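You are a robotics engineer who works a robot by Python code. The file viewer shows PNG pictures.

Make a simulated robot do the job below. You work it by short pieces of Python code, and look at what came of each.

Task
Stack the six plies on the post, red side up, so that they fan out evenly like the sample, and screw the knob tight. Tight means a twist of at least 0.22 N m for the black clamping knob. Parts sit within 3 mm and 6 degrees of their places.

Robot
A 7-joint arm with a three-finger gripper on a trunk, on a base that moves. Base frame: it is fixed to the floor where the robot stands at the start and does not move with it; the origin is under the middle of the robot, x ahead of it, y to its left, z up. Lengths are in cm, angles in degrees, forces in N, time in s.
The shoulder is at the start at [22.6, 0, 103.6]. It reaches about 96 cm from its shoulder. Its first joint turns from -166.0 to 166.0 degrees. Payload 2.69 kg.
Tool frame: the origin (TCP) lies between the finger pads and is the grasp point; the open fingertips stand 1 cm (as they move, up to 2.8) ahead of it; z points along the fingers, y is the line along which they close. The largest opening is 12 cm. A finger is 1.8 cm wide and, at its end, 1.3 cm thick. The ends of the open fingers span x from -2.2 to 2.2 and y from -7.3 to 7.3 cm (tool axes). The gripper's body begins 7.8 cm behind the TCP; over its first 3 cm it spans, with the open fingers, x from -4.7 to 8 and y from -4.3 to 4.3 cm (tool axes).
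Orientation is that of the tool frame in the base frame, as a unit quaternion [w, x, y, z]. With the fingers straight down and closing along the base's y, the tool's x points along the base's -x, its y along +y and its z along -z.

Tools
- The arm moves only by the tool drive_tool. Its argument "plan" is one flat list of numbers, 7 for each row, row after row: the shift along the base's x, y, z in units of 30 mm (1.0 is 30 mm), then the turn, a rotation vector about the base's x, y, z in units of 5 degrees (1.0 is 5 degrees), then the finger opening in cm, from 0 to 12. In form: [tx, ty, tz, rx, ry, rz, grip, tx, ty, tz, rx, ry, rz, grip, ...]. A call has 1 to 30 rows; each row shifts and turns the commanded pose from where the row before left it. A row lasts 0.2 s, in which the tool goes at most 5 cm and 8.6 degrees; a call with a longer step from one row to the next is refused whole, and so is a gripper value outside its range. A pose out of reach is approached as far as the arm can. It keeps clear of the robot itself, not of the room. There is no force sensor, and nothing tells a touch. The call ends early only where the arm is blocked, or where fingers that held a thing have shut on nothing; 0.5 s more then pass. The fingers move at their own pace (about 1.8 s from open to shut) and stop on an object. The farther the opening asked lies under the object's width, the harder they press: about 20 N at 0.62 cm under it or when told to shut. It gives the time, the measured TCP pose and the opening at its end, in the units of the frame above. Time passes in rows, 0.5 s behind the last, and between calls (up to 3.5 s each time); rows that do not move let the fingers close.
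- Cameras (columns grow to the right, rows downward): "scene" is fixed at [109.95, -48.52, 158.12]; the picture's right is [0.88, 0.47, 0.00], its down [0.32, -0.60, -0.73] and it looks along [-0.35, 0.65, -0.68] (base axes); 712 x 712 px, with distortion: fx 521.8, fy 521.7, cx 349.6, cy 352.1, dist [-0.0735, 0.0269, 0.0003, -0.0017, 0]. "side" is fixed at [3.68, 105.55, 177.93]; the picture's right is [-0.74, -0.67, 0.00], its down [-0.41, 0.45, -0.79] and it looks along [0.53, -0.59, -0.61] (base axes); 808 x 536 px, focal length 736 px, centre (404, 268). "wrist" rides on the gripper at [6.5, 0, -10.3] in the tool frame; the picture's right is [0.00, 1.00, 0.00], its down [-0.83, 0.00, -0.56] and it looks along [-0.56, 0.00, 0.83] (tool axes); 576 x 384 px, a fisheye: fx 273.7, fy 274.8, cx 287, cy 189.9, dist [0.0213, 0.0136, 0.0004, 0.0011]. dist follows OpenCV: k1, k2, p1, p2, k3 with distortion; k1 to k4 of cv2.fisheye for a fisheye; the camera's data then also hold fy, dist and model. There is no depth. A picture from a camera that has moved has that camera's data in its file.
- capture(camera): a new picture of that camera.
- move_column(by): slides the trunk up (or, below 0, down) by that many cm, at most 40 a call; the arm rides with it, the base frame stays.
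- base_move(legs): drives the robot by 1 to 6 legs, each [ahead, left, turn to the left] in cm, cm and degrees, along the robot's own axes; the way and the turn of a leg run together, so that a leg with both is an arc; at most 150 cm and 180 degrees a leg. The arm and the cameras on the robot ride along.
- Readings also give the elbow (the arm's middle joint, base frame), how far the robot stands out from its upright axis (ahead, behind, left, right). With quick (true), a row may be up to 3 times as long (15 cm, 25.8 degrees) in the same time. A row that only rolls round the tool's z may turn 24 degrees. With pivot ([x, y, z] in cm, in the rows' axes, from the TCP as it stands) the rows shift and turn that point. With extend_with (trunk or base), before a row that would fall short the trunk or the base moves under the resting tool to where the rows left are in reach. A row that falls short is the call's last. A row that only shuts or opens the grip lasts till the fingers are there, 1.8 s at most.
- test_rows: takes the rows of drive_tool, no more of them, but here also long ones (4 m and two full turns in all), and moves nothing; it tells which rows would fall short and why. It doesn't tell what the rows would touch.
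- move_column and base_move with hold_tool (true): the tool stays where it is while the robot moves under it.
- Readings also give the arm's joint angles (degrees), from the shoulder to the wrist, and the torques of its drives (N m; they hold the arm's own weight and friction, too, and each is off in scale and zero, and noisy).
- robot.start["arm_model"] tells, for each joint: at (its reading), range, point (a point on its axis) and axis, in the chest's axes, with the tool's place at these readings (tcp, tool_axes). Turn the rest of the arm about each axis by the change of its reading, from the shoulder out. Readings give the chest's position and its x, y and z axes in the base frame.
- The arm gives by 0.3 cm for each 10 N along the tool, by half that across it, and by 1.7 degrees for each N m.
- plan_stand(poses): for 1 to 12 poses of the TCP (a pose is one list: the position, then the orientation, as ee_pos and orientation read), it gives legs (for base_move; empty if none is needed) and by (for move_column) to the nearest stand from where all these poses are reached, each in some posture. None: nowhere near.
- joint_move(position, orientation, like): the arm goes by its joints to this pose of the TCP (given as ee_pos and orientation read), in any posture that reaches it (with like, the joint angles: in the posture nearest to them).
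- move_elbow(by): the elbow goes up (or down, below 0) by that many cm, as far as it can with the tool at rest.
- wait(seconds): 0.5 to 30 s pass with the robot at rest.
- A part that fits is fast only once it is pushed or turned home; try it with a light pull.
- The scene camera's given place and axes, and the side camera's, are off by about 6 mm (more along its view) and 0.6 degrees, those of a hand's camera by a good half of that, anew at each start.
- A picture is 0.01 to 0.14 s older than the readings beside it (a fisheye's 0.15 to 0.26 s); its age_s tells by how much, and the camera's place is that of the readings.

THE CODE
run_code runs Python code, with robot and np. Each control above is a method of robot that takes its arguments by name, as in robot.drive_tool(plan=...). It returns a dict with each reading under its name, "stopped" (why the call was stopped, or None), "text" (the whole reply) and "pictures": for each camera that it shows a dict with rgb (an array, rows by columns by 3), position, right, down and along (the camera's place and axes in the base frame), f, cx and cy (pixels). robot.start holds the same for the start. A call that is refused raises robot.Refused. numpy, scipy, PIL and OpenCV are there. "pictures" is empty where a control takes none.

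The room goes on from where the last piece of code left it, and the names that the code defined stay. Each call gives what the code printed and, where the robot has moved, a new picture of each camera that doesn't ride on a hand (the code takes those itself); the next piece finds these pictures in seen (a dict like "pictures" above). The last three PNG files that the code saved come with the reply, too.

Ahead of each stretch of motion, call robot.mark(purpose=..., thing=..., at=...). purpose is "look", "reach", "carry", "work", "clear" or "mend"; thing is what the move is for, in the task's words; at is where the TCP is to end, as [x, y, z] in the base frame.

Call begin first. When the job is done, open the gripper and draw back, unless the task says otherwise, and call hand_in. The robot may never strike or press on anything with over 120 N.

Request:
begin()

```text
The code runs in /workdir/runs/start0.
clock: 0.0
ee_pos: [49.48, -16.69, 108.89]
orientation: [0.0, 0.0, 1.0, 0.001]
gripper_width: 11.99
joint angles: [-42.4, 120.1, 55.8, 118.7, 46.7, 100.7, 90.0]
joint torques: [-0.8, 13.3, -5.73, -8.73, -0.16, -0.02, 0.02]
elbow: [46.51, 18.26, 123.5]
trunk travel left (down, up): [-61.3, 0.0]
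robot x, y, heading: [0.34, 0.14, -0.0]
stands out: [55.6, 30.6, 30.6, 30.6]
chest position: [12.59, 0.0, 103.65]
chest axes: [[1.0, 0.0, 0.0], [0.0, 1.0, 0.0], [0.0, 0.0, 1.0]]
at 0 s; pictures: scene, side
```

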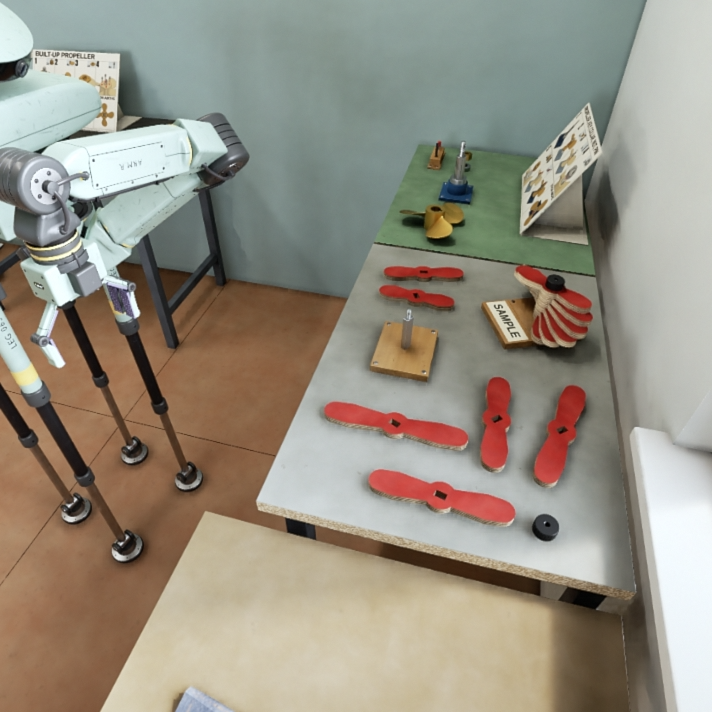

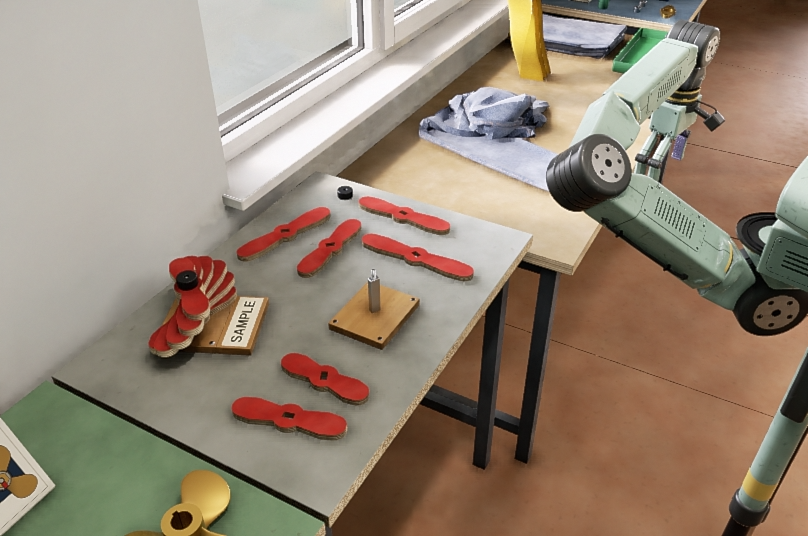

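```python
import cv2, json
from PIL import Image
S=robot.start
print({k:(v if k not in('pictures','text') else None) for k,v in S.items()})
for k,p in S['pictures'].items():
    print(k,{a:(b if a!='rgb' else b.shape) for a,b in p.items()})
def crop(p,x0,y0,x1,y1,s,name):
    im=p['rgb'] if isinstance(p,dict) else p
    c=cv2.resize(np.ascontiguousarray(im[y0:y1,x0:x1]),None,fx=s,fy=s,interpolation=cv2.INTER_CUBIC)
    Image.fromarray(c).save(name)
P0=S['pictures']
crop(P0['scene'],340,240,620,400,5,'a.png')
crop(P0['scene'],300,360,620,560,4,'b.png')
crop(P0['side'],120,170,500,460,4,'c.png')
```

```text
{'stopped': None, 'text': None, 'clock': 0.0, 'ee_pos': [49.48, -16.69, 108.89], 'orientation': [0.0, 0.0, 1.0, 0.001], 'gripper_width': 11.99, 'joint angles': [-42.4, 120.1, 55.8, 118.7, 46.7, 100.7, 90.0], 'joint torques': [-0.8, 13.3, -5.73, -8.73, -0.16, -0.02, 0.02], 'elbow': [46.51, 18.26, 123.5], 'trunk travel left (down, up)': [-61.3, 0.0], 'robot x, y, heading': [0.34, 0.14, -0.0], 'stands out': [55.6, 30.6, 30.6, 30.6], 'chest position': [12.59, 0.0, 103.65], 'chest axes': [[1.0, 0.0, 0.0], [0.0, 1.0, 0.0], [0.0, 0.0, 1.0]], 'pictures': None, 'arm_model': {'at': [-42.4, 120.07, 55.77, 118.73, 46.73, 100.72, 89.95], 'range': [[-164.0, 164.0], [-66.0, 124.0], [-147.0, 147.0], [2.0, 147.0], [-164.0, 164.0], [-115.0, 115.0], [-172.0, 172.0]], 'point': [[10.0, 0.0, 10.0], [10.0, 0.0, 0.0], [16.9, 6.3, 5.41], [34.24, 18.18, 19.76], [36.8, 7.31, 24.28], [36.78, -16.74, 28.83], [36.78, -16.74, 21.83]], 'axis': [[0.0, 0.0, -1.0], [0.6743, -0.7384, 0.0], [0.639, 0.5836, 0.5011], [0.6853, -0.136, -0.7155], [-0.0007, -0.9825, 0.186], [1.0, -0.0008, -0.0001], [-0.0001, -0.0001, -1.0]], 'slides': [False, False, False, False, False, False, False], 'tcp': [36.78, -16.74, 5.29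], 'tool_axes': [[-1.0, 0.0, 0.0001], [0.0, 1.0, -0.0001], [-0.0001, -0.0001, -1.0]]}}
scene {'position': array([109.95, -48.52, 158.12]), 'right': array([0.8812, 0.4728, 0.    ]), 'down': array([ 0.3214, -0.599 , -0.7334]), 'along': array([-0.3467,  0.6462, -0.6798]), 'f': 521.8, 'cx': 349.6, 'cy': 352.1, 'fy': 521.7, 'dist': array([-0.0735,  0.0269,  0.0003, -0.0017,  0.    ]), 'model': 'radial', 'age_s': 0.062, 'rgb': (712, 712, 3)}
wrist {'position': array([ 42.84, -16.78, 119.19]), 'right': array([-3.6e-03,  1.0e+00,  8.0e-04]), 'down': array([0.8306, 0.0026, 0.557 ]), 'along': array([ 0.557 ,  0.0027, -0.8305]), 'f': 273.7, 'cx': 287.0, 'cy': 189.9, 'fy': 274.8, 'dist': array([0.0213, 0.0136, 0.0004, 0.0011]), 'model': 'fisheye', 'age_s': 0.236, 'rgb': (384, 576, 3)}
side {'position': array([  3.68, 105.55, 177.93]), 'right': array([-0.7416, -0.6709,  0.    ]), 'down': array([-0.4076,  0.4506, -0.7942]), 'along': array([ 0.5328, -0.589 , -0.6076]), 'f': 736.3, 'cx': 404.0, 'cy': 268.0, 'age_s': 0.068, 'rgb': (536, 808, 3)}
at 0 s; pictures: a.png, b.png, c.png
```

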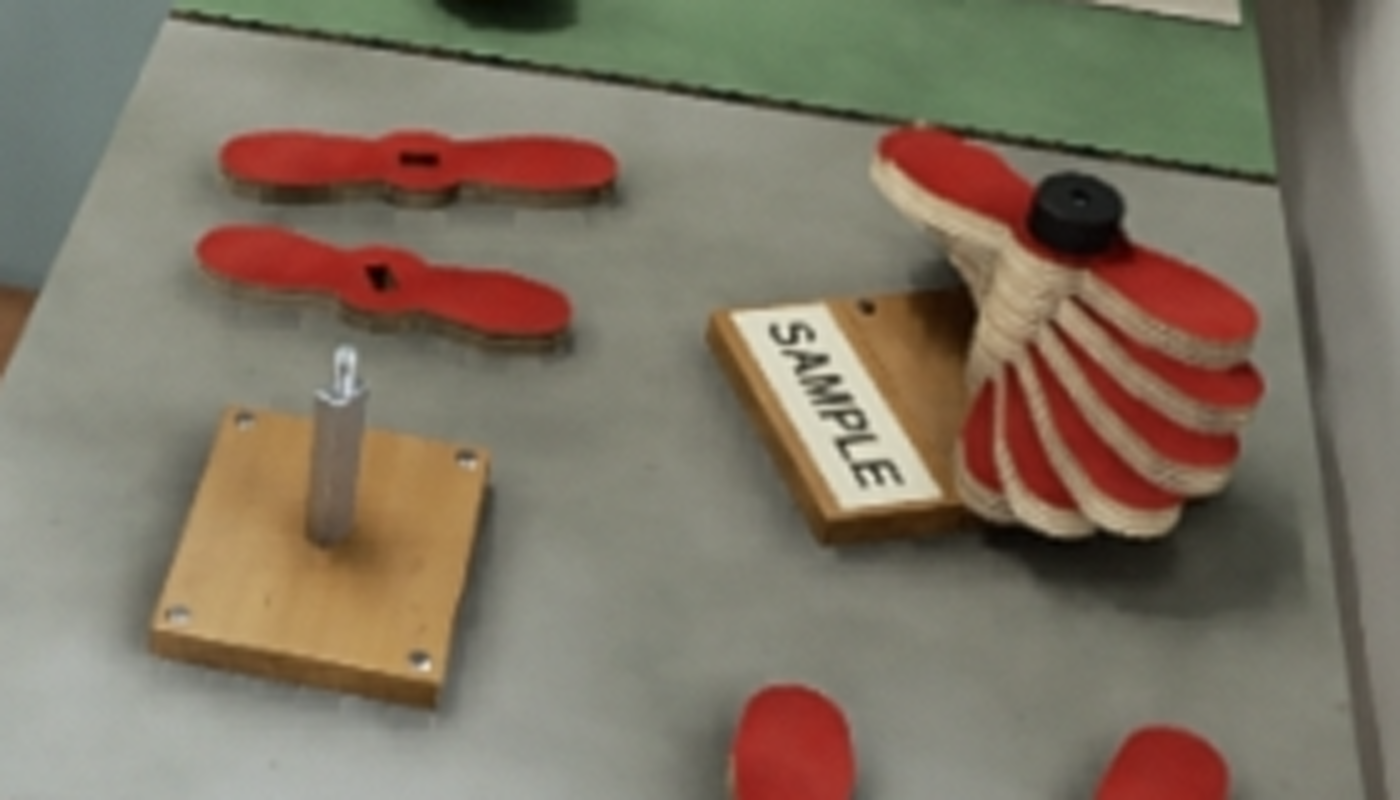

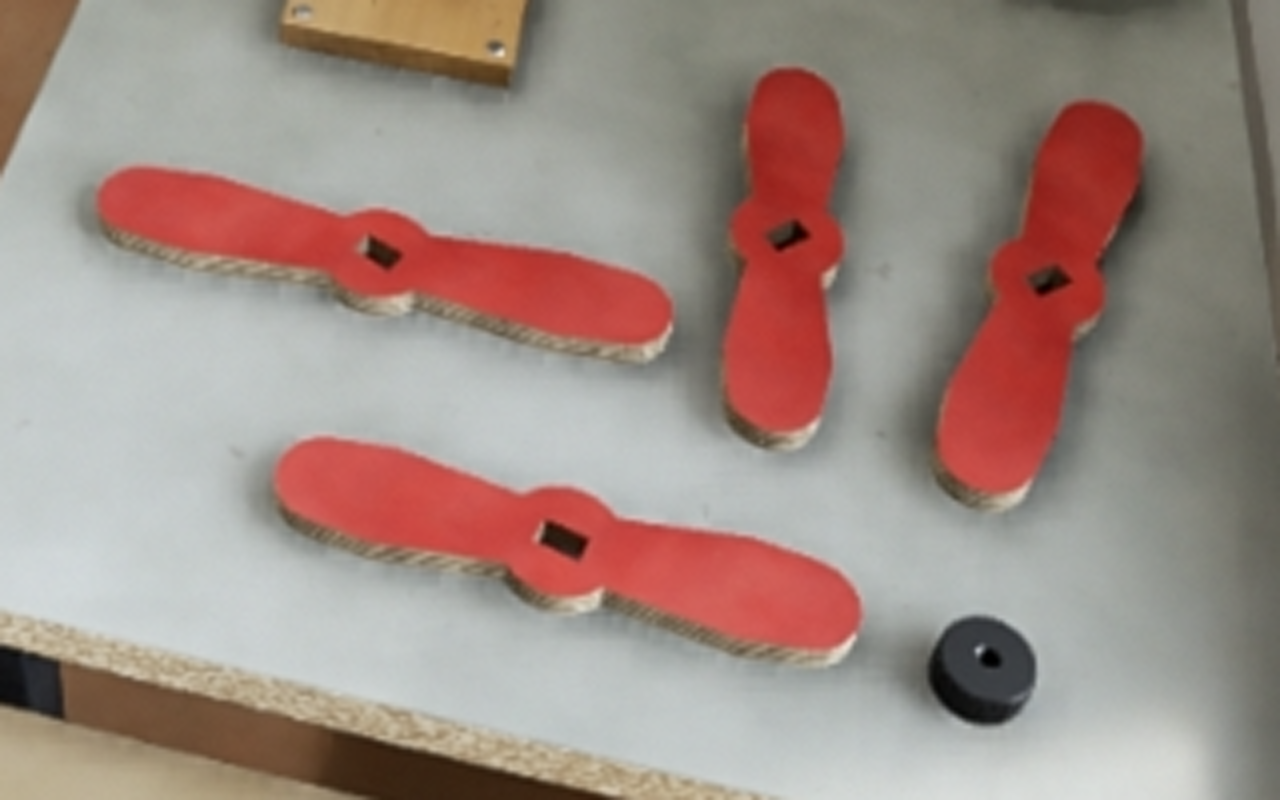

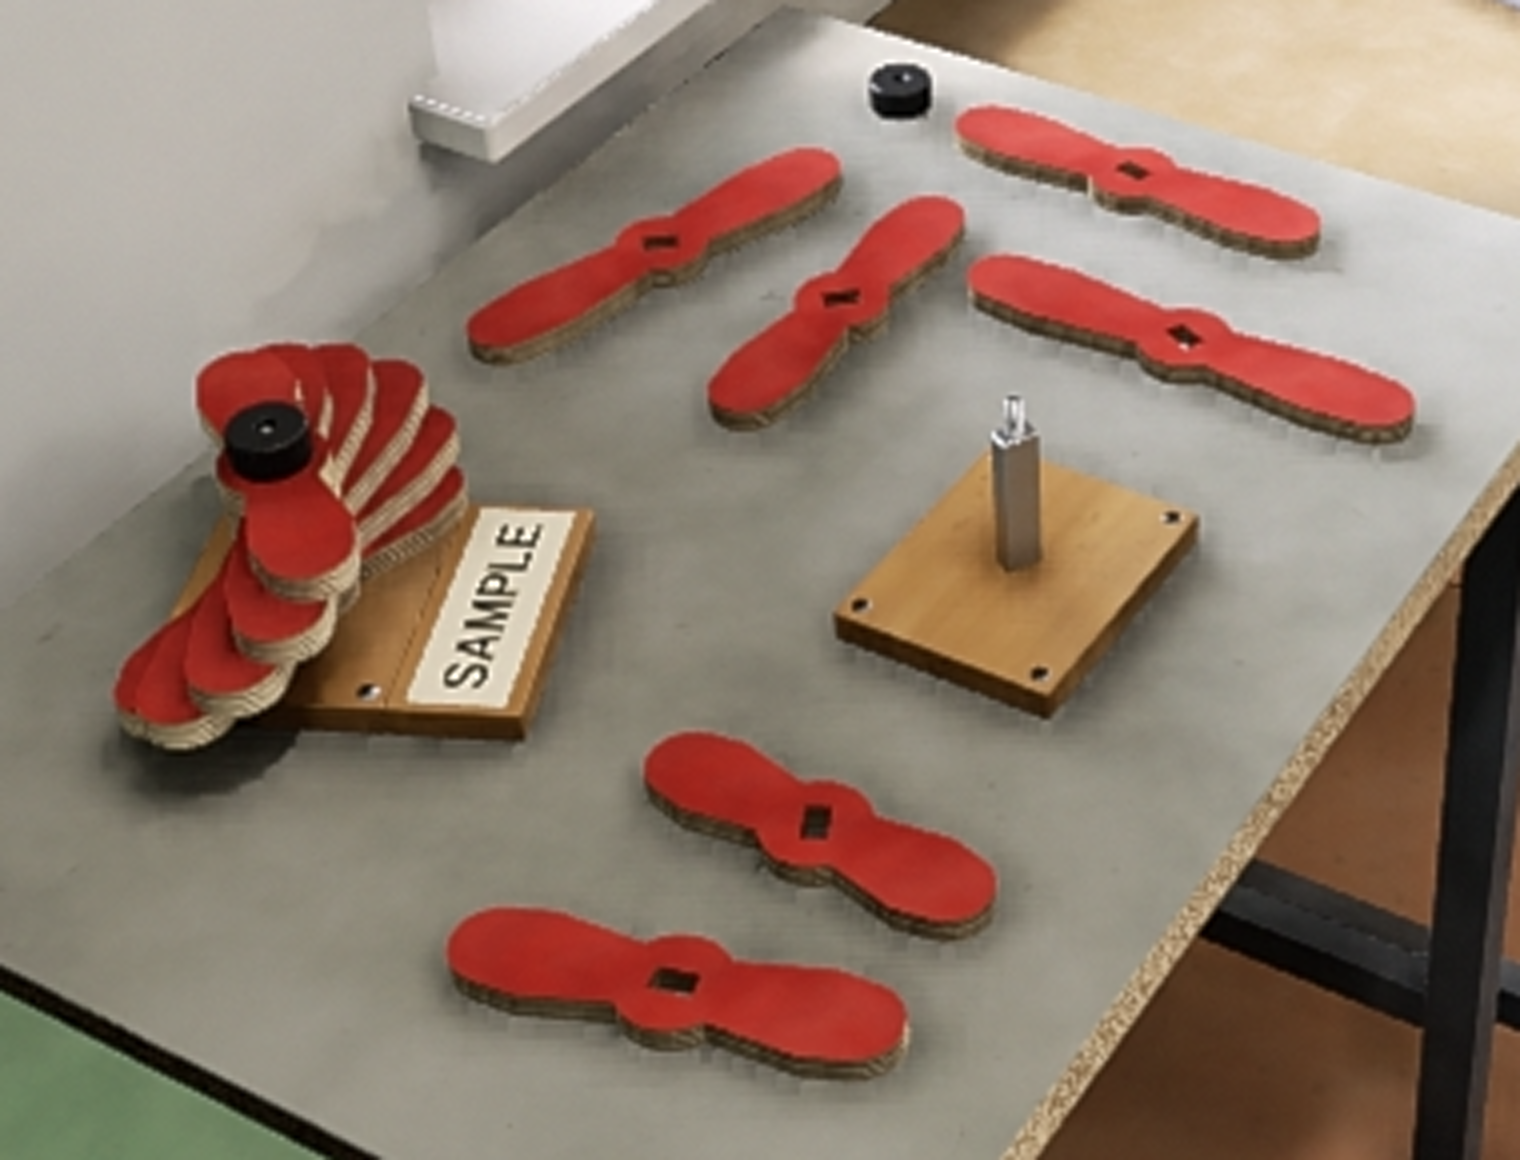

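```python
from scipy.spatial.transform import Rotation as Rot
from scipy.optimize import least_squares
def camR(p): 
    R=np.array([p['right'],p['down'],p['along']],float)
    u,s,vt=np.linalg.svd(R); return u@vt
def camK(p): return np.array([[p['f'],0,p['cx']],[0,p.get('fy',p['f']),p['cy']],[0,0,1.]])
def proj(p,X):
    X=np.atleast_2d(np.array(X,float)); Y=(X-p['position'])@camR(p).T
    x=Y[:,0]/Y[:,2]; y=Y[:,1]/Y[:,2]
    m=p.get('model'); 
    if m=='fisheye':
        k=p['dist']; r=np.hypot(Y[:,0],Y[:,1]); th=np.arctan2(r,Y[:,2]); td=th*(1+k[0]*th**2+k[1]*th**4+k[2]*th**6+k[3]*th**8)
        x=Y[:,0]/np.maximum(r,1e-9)*td; y=Y[:,1]/np.maximum(r,1e-9)*td
    elif m=='radial':
        k1,k2,p1,p2,k3=p['dist']; r2=x*x+y*y; f=1+k1*r2+k2*r2**2+k3*r2**3
        x,y=x*f+2*p1*x*y+p2*(r2+2*x*x), y*f+p1*(r2+2*y*y)+2*p2*x*y
    return np.stack([p['f']*x+p['cx'],p.get('fy',p['f'])*y+p['cy']],1)
def rays(p,uv):
    uv=np.atleast_2d(np.array(uv,float)).reshape(-1,1,2); m=p.get('model')
    if m=='fisheye': n=cv2.fisheye.undistortPoints(uv,camK(p),np.array(p['dist'],float))
    elif m=='radial': n=cv2.undistortPointsIter(uv,camK(p),np.array(p['dist'],float),None,None,(3,50,1e-9))
    else: n=cv2.undistortPoints(uv,camK(p),None)
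    n=n.reshape(-1,2); d=np.c_[n,np.ones(len(n))]@camR(p)
    return d/np.linalg.norm(d,axis=1)[:,None]
def onz(p,uv,z):
    d=rays(p,uv); t=(z-p['position'][2])/d[:,2]; return p['position']+d*t[:,None]
def tri(obs):
    A=np.zeros((3,3));b=np.zeros(3);L=[]
    for p,uv in obs:
        d=rays(p,uv)[0]; M=np.eye(3)-np.outer(d,d); A+=M;b+=M@p['position'];L.append((M,p['position']))
    X=np.linalg.solve(A,b); return X,[np.round(M@(c-X),2) for M,c in L]
sc,sd=P0['scene'],P0['side']
A=lambda x,y:(340+(x+.5)/5-.5,240+(y+.5)/5-.5)
B=lambda x,y:(300+(x+.5)/4-.5,360+(y+.5)/4-.5)
C=lambda x,y:(120+(x+.5)/4-.5,170+(y+.5)/4-.5)
pairs={'posttop':(A(346,349),C(1014,400)),'shoulder':(A(342,394),C(1016,436)),
'sc1':(A(243,419),C(1039,672)),'sc2':(A(467,459),C(860,604)),'sc3':(A(177,614),C(1172,517)),
'h1':(A(419,159),C(674,981)),'h2':(A(379,277),C(817,821)),'h3':(B(379,252),C(1184,336)),'h4':(B(562,540),C(1133,171)),'h5':(B(787,236),C(841,297)),'h6':(B(1048,280),C(660,242)),
'knob':(B(987,655),C(902,76)),'sknob':(A(1078,195),C(266,427)),'ssc':(A(867,307),C(369,691))}
for k,(a,b) in pairs.items():
    X,r=tri([(sc,a),(sd,b)]); print(k,X.round(2),r[0])
Image.fromarray(P0['wrist']['rgb']).save('w.png')
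```

```text
posttop [81.51 28.61 94.08] [0.28 0.18 0.09]
shoulder [81.55 28.52 91.87] [0.28 0.18 0.09]
sc1 [75.18 33.77 84.26] [0.24 0.15 0.06]
sc2 [84.94 35.98 84.18] [0.24 0.15 0.09]
sc3 [78.07 21.21 84.26] [0.25 0.17 0.05]
h1 [73.99 57.24 83.65] [0.29 0.18 0.12]
h2 [76.19 46.96 83.77] [0.24 0.15 0.09]
h3 [88.04  9.   83.86] [0.26 0.17 0.06]
h4 [100.98  -1.21  83.87] [0.23 0.15 0.07]
h5 [104.44  18.8   83.81] [0.19 0.12 0.09]
h6 [115.93  21.93  83.78] [0.16 0.1  0.1 ]
knob [117.67   1.18  84.63] [0.18 0.11 0.1 ]
sknob [105.33  53.32  94.34] [0.15 0.09 0.13]
ssc [97.56 55.34 84.08] [0.24 0.14 0.16]
at 0 s; pictures: w.png
```

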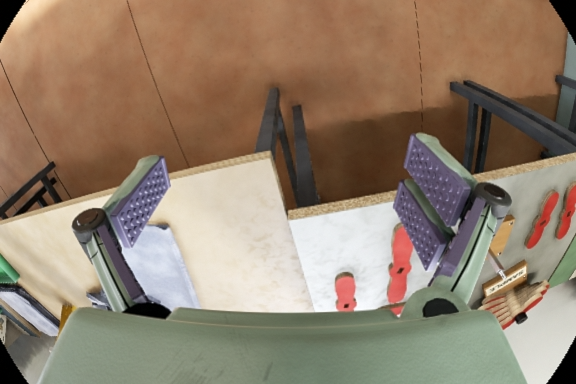

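```python
def ortho(p,x0,x1,y0,y1,z,s):
    # image: right=+x, up=+y
    xs=np.arange(x0,x1,1/s); ys=np.arange(y1,y0,-1/s)
    X,Y=np.meshgrid(xs,ys); uv=proj(p,np.c_[X.ravel(),Y.ravel(),np.full(X.size,z)]).astype(np.float32)
    return cv2.remap(np.ascontiguousarray(p['rgb']),uv[:,0].reshape(X.shape),uv[:,1].reshape(X.shape),cv2.INTER_CUBIC)
Image.fromarray(ortho(sc,55,135,-20,75,83.8,14)).save('a.png')
Image.fromarray(ortho(sd,55,135,-20,75,83.8,14)).save('b.png')
crop(sc,0,30,160,150,8,'c.png')
```

```text
at 0 s; pictures: a.png, b.png, c.png
```

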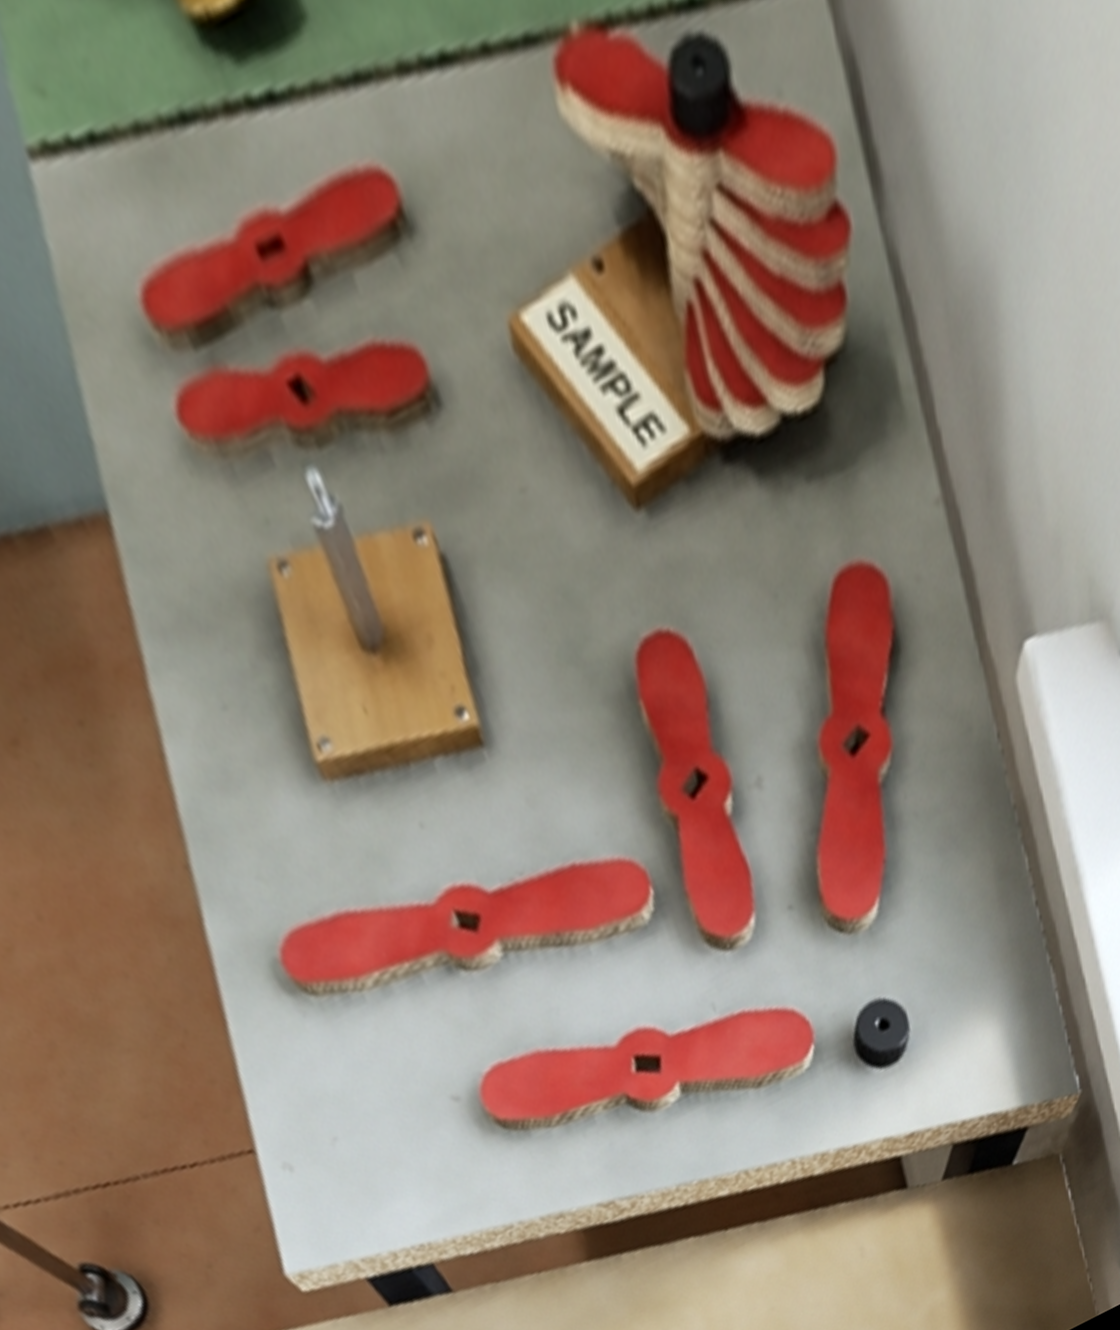

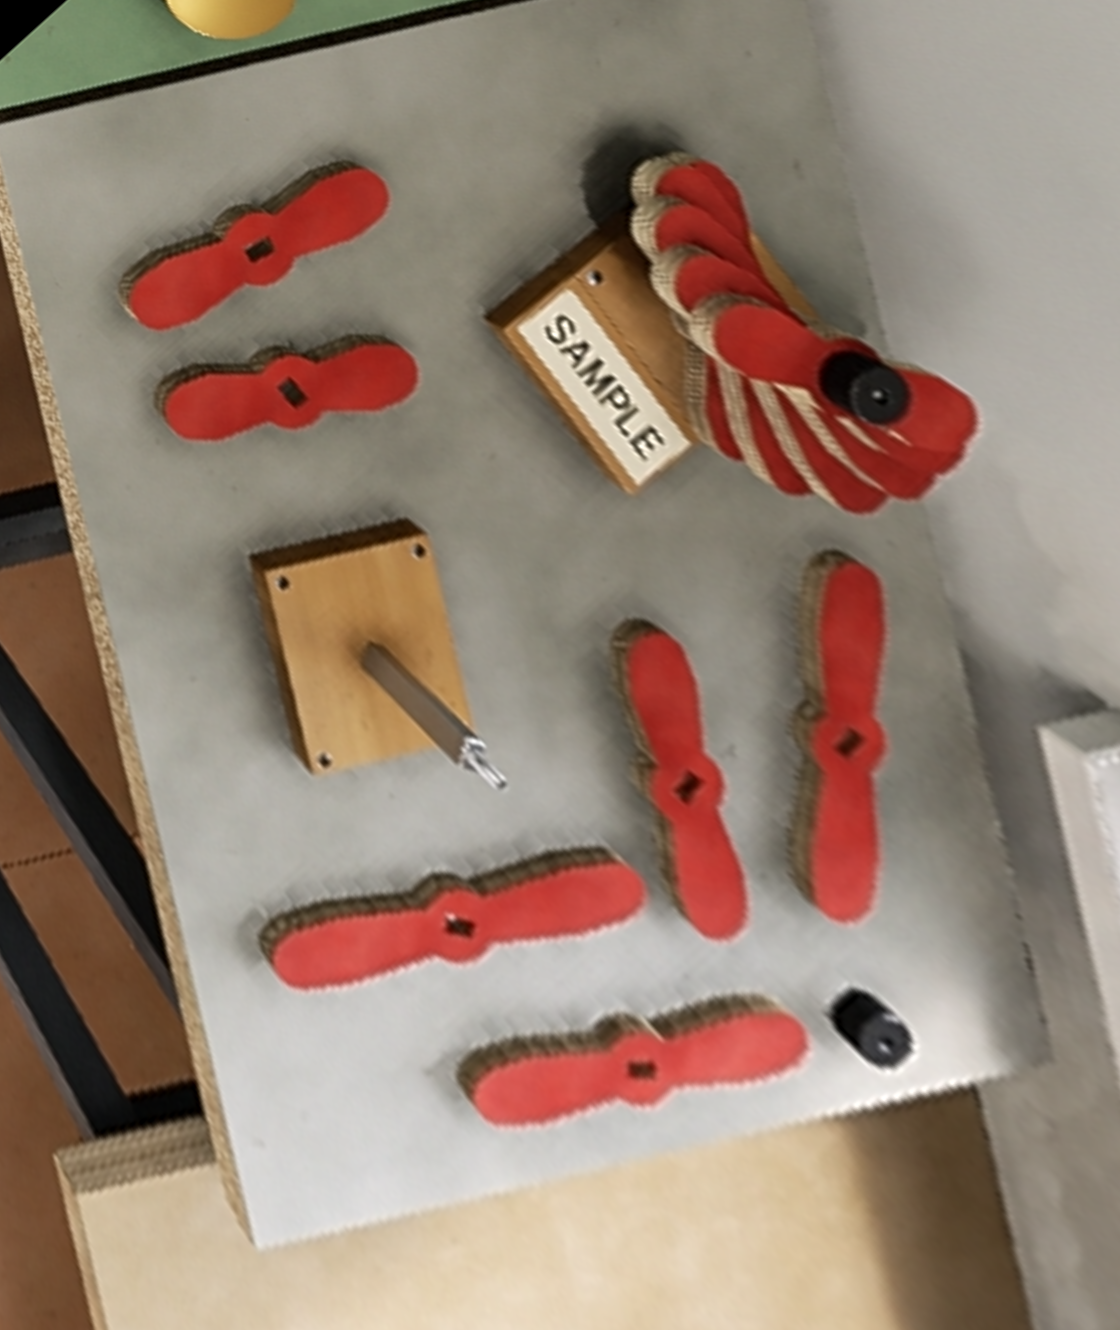

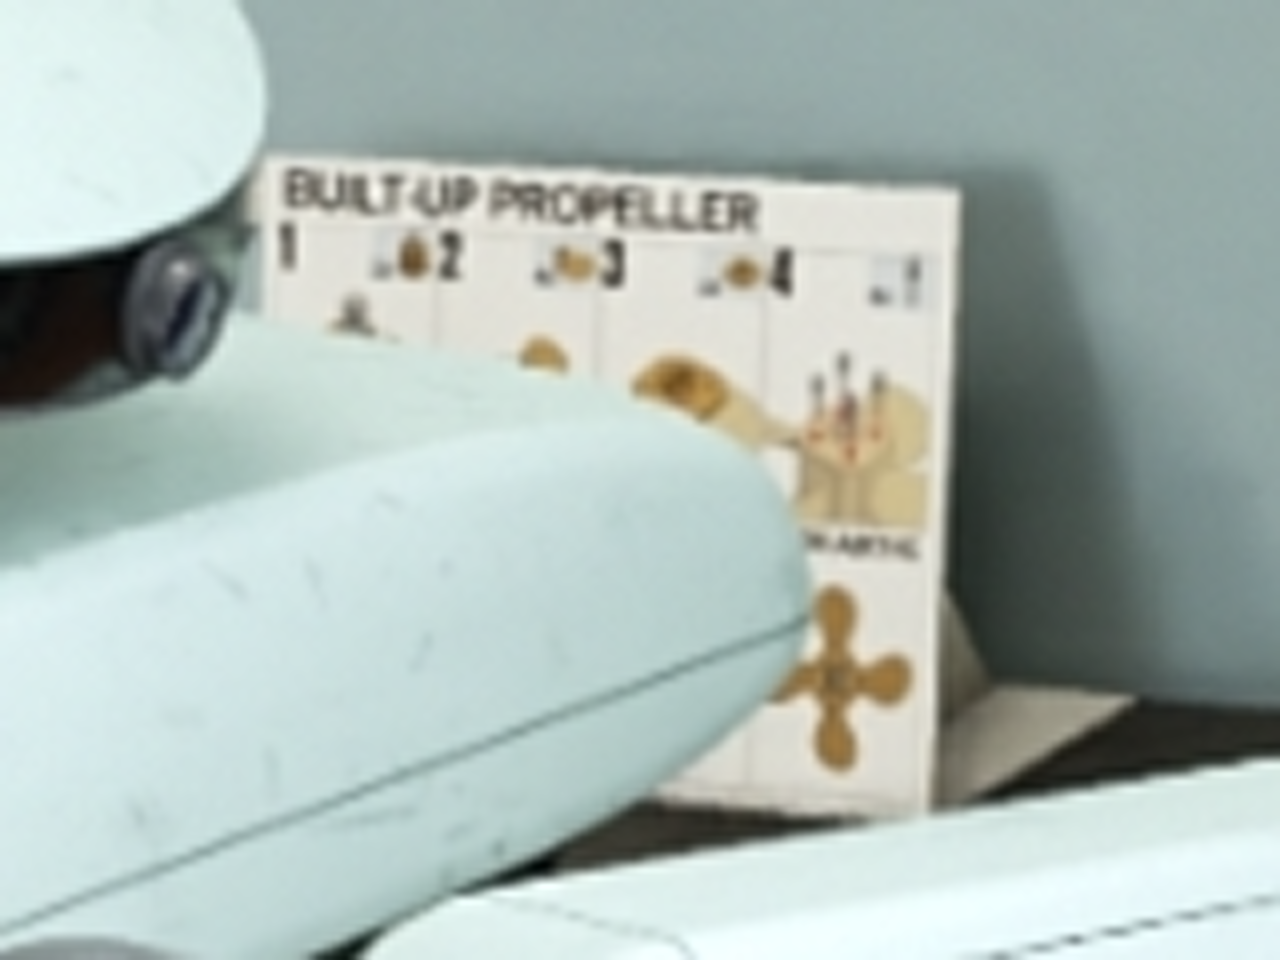

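```python
from scipy import ndimage as ndi
H={'h1':(74,57.2),'h2':(76.2,47),'h3':(88,9),'h4':(101,-1.2),'h5':(104.4,18.8),'h6':(115.9,21.9)}
def redness(im):
    f=im.astype(float); return f[...,0]-0.5*(f[...,1]+f[...,2])
def plymeas(p,c,z,s=20,R=15):
    im=ortho(p,c[0]-R,c[0]+R,c[1]-R,c[1]+R,z,s); r=redness(im)
    n=im.shape[0]; yy,xx=np.mgrid[:n,:im.shape[1]]; X=c[0]-R+xx/s; Y=c[1]+R-yy/s
    d=np.hypot(X-c[0],Y-c[1]); lev=np.percentile(r[d<2.2],70)
    m=r>lev*0.55; lab,_=ndi.label(m); l=np.bincount(lab[(d<2.2)&m]).argmax(); m=lab==l; f=ndi.binary_fill_holes(m); h=f&~m&(d<2.2)
    def mom(k):
        P=np.c_[X[k],Y[k]]; mu=P.mean(0); w,v=np.linalg.eigh(np.cov(P.T)); a=np.degrees(np.arctan2(v[1,1],v[0,1]))%180
        t=(P-mu)@v[:,1]; u=(P-mu)@v[:,0]
        return mu,a,np.ptp(t),np.ptp(u),np.sqrt(12*w)
    return mom(f),mom(h),im
tiles=[]
for k,c in H.items():
    row=[]
    for p in (sc,sd):
        F,h,im=plymeas(p,c,83.8)
        print(k,F[0].round(2),'ax %.1f L %.2f W %.2f'%F[1:4],'| slot',h[0].round(2),'%.1f'%h[1],h[4].round(2),'rel %.1f'%((h[1]-F[1]+90)%180-90))
        row.append(cv2.resize(im[220:380,220:380],None,fx=1.5,fy=1.5))
    tiles.append(np.vstack(row))
Image.fromarray(np.hstack(tiles)).save('a.png')
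crop(sc,470,250,610,370,10,'b.png'); crop(sd,135,240,285,370,10,'c.png')
```

```text
h1 [74.27 57.27] ax 26.6 L 19.95 W 5.23 | slot [74.37 57.38] 26.9 [0.46 1.23] rel 0.3
h1 [73.45 57.23] ax 27.1 L 20.24 W 5.23 | slot [73.5  57.21] 24.9 [1.07 1.8 ] rel -2.3
h2 [76.49 47.12] ax 10.0 L 18.07 W 5.26 | slot [76.51 47.18] 126.7 [0.92 1.5 ] rel -63.2
h2 [75.78 47.  ] ax 10.5 L 18.26 W 5.26 | slot [75.85 46.96] 133.1 [1.09 1.79] rel -57.4
h3 [88.26  9.21] ax 11.8 L 26.81 W 5.14 | slot [88.19  9.26] 168.6 [1.01 1.8 ] rel -23.2
h3 [87.72  8.92] ax 12.2 L 27.03 W 5.21 | slot [87.73  8.86] 153.6 [0.89 1.6 ] rel -38.5
h4 [101.16  -1.01] ax 10.9 L 24.05 W 5.15 | slot [101.15  -0.97] 178.2 [1.06 1.86] rel -12.7
h4 [100.65  -1.3 ] ax 11.2 L 24.16 W 5.27 | slot [100.81  -1.41] 170.3 [0.72 1.28] rel -20.9
h5 [104.6   18.95] ax 103.5 L 22.28 W 5.13 | slot [104.56  19.1 ] 59.3 [1.08 1.77] rel -44.2
h5 [104.06  18.81] ax 103.8 L 22.42 W 5.19 | slot [104.1   18.77] 58.1 [0.86 1.56] rel -45.7
h6 [116.06  21.97] ax 88.0 L 25.42 W 5.08 | slot [116.04  22.12] 55.4 [1.09 1.76] rel -32.5
h6 [115.55  21.83] ax 88.3 L 25.66 W 5.31 | slot [115.63  21.96] 51.6 [0.88 1.5 ] rel -36.7
at 0 s; pictures: a.png, b.png, c.png
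```

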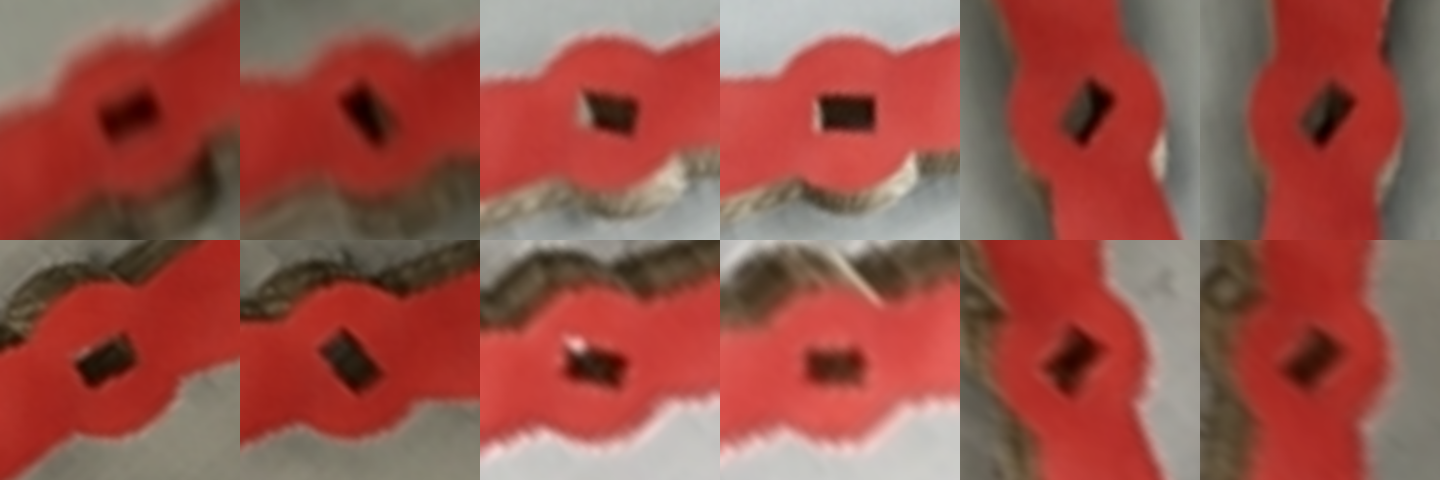

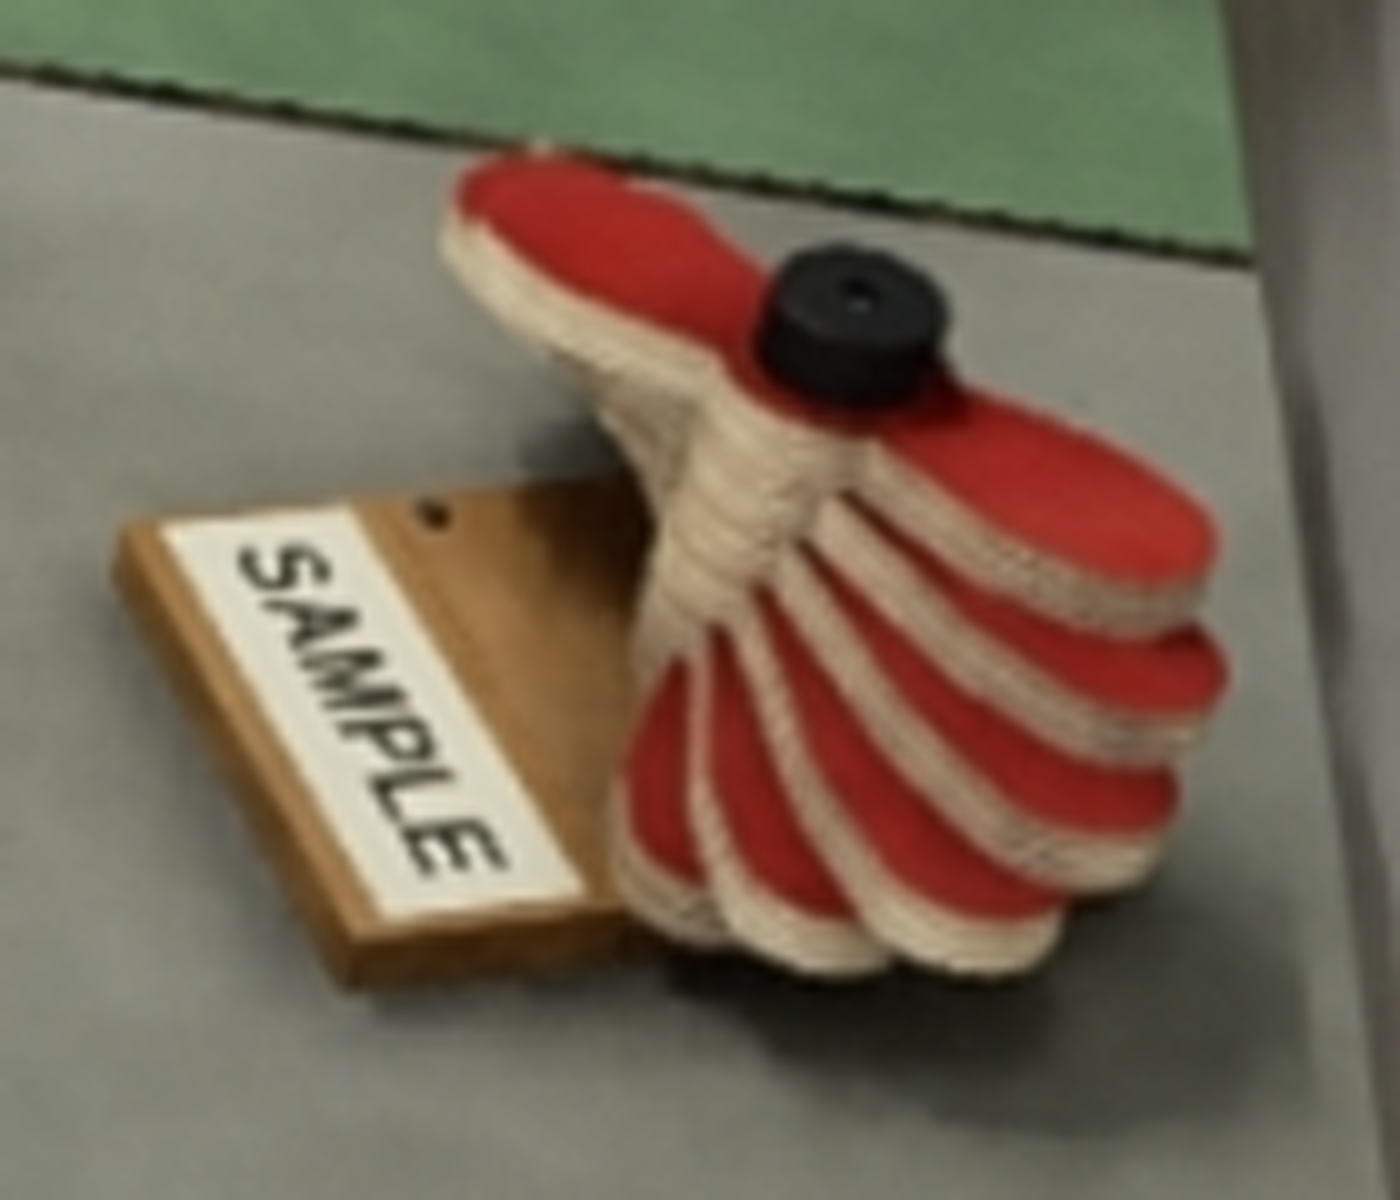

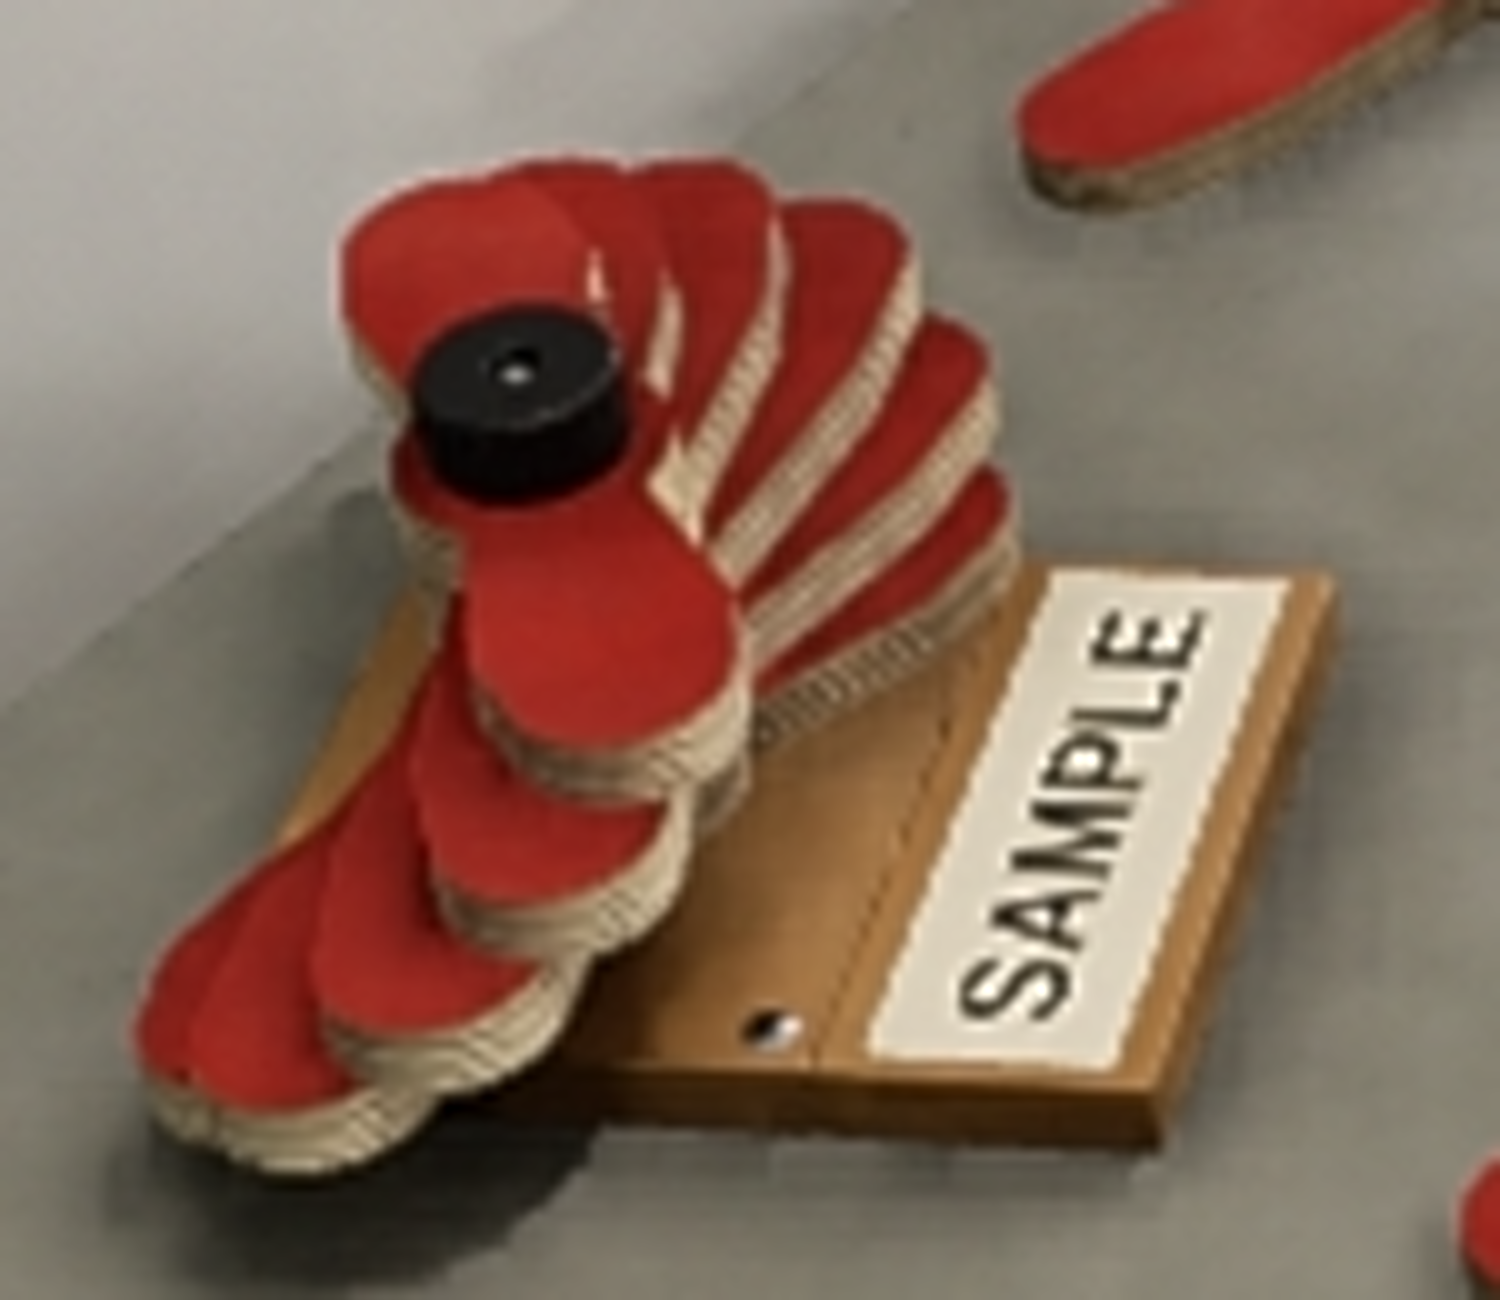

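```python
order=['h1','h4','h3','h6','h5','h2']
OUT={};AX={}
for k,c in H.items():
    F,h,im=plymeas(sc,c,83.8); r=redness(im); 
    m=r>np.percentile(r[270:330,270:330],70)*0.55; lab,_=ndi.label(m); f=ndi.binary_fill_holes(lab==np.bincount(lab[270:330,270:330][m[270:330,270:330]]).argmax())
    cn=max(cv2.findContours(f.astype(np.uint8),cv2.RETR_EXTERNAL,cv2.CHAIN_APPROX_NONE)[0],key=len)[:,0,:]
    P=np.c_[c[0]-15+cn[:,0]/20,c[1]+15-cn[:,1]/20]-F[0]; a=np.radians(F[1])
    OUT[k]=P@np.array([[np.cos(a),-np.sin(a)],[np.sin(a),np.cos(a)]]); AX[k]=F[1]
def R2(d): a=np.radians(d); return np.array([[np.cos(a),-np.sin(a)],[np.sin(a),np.cos(a)]])
def overlay(p,box,s,polys,name=None,closed=True):
    x0,y0,x1,y1=box; c=cv2.resize(np.ascontiguousarray(p['rgb'][y0:y1,x0:x1]),None,fx=s,fy=s,interpolation=cv2.INTER_CUBIC)
    cols=[(0,255,0),(0,255,255),(255,255,0),(0,128,255),(255,0,255),(255,255,255)]
    for i,X in enumerate(polys):
        uv=(proj(p,X)-[x0,y0]+.5)*s-.5
        cv2.polylines(c,[np.round(uv*16).astype(np.int32)],closed,cols[i%6],1,cv2.LINE_AA,4)
    if name: Image.fromarray(c).save(name)
    return c
for p,box,nm,off in((sc,(470,250,610,370),'a.png',1),(sd,(135,240,285,370),'b.png',-1)):
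    polys=[np.c_[OUT[k]@R2(99+11.7*i).T+[105.33,53.32],np.full(len(OUT[k]),84.1+1.36*(i+1))]+off*np.array([.18,.11,.13]) for i,k in enumerate(order)]
    overlay(p,box,8,polys,nm)
a=cv2.resize(sc['rgb'][300:360,390:425],None,fx=14,fy=14,interpolation=cv2.INTER_CUBIC);b=cv2.resize(sd['rgb'][260:320,357:392],None,fx=14,fy=14,interpolation=cv2.INTER_CUBIC)
Image.fromarray(np.hstack([a,b])).save('c.png')
```

```text
at 0 s; pictures: a.png, b.png, c.png
```

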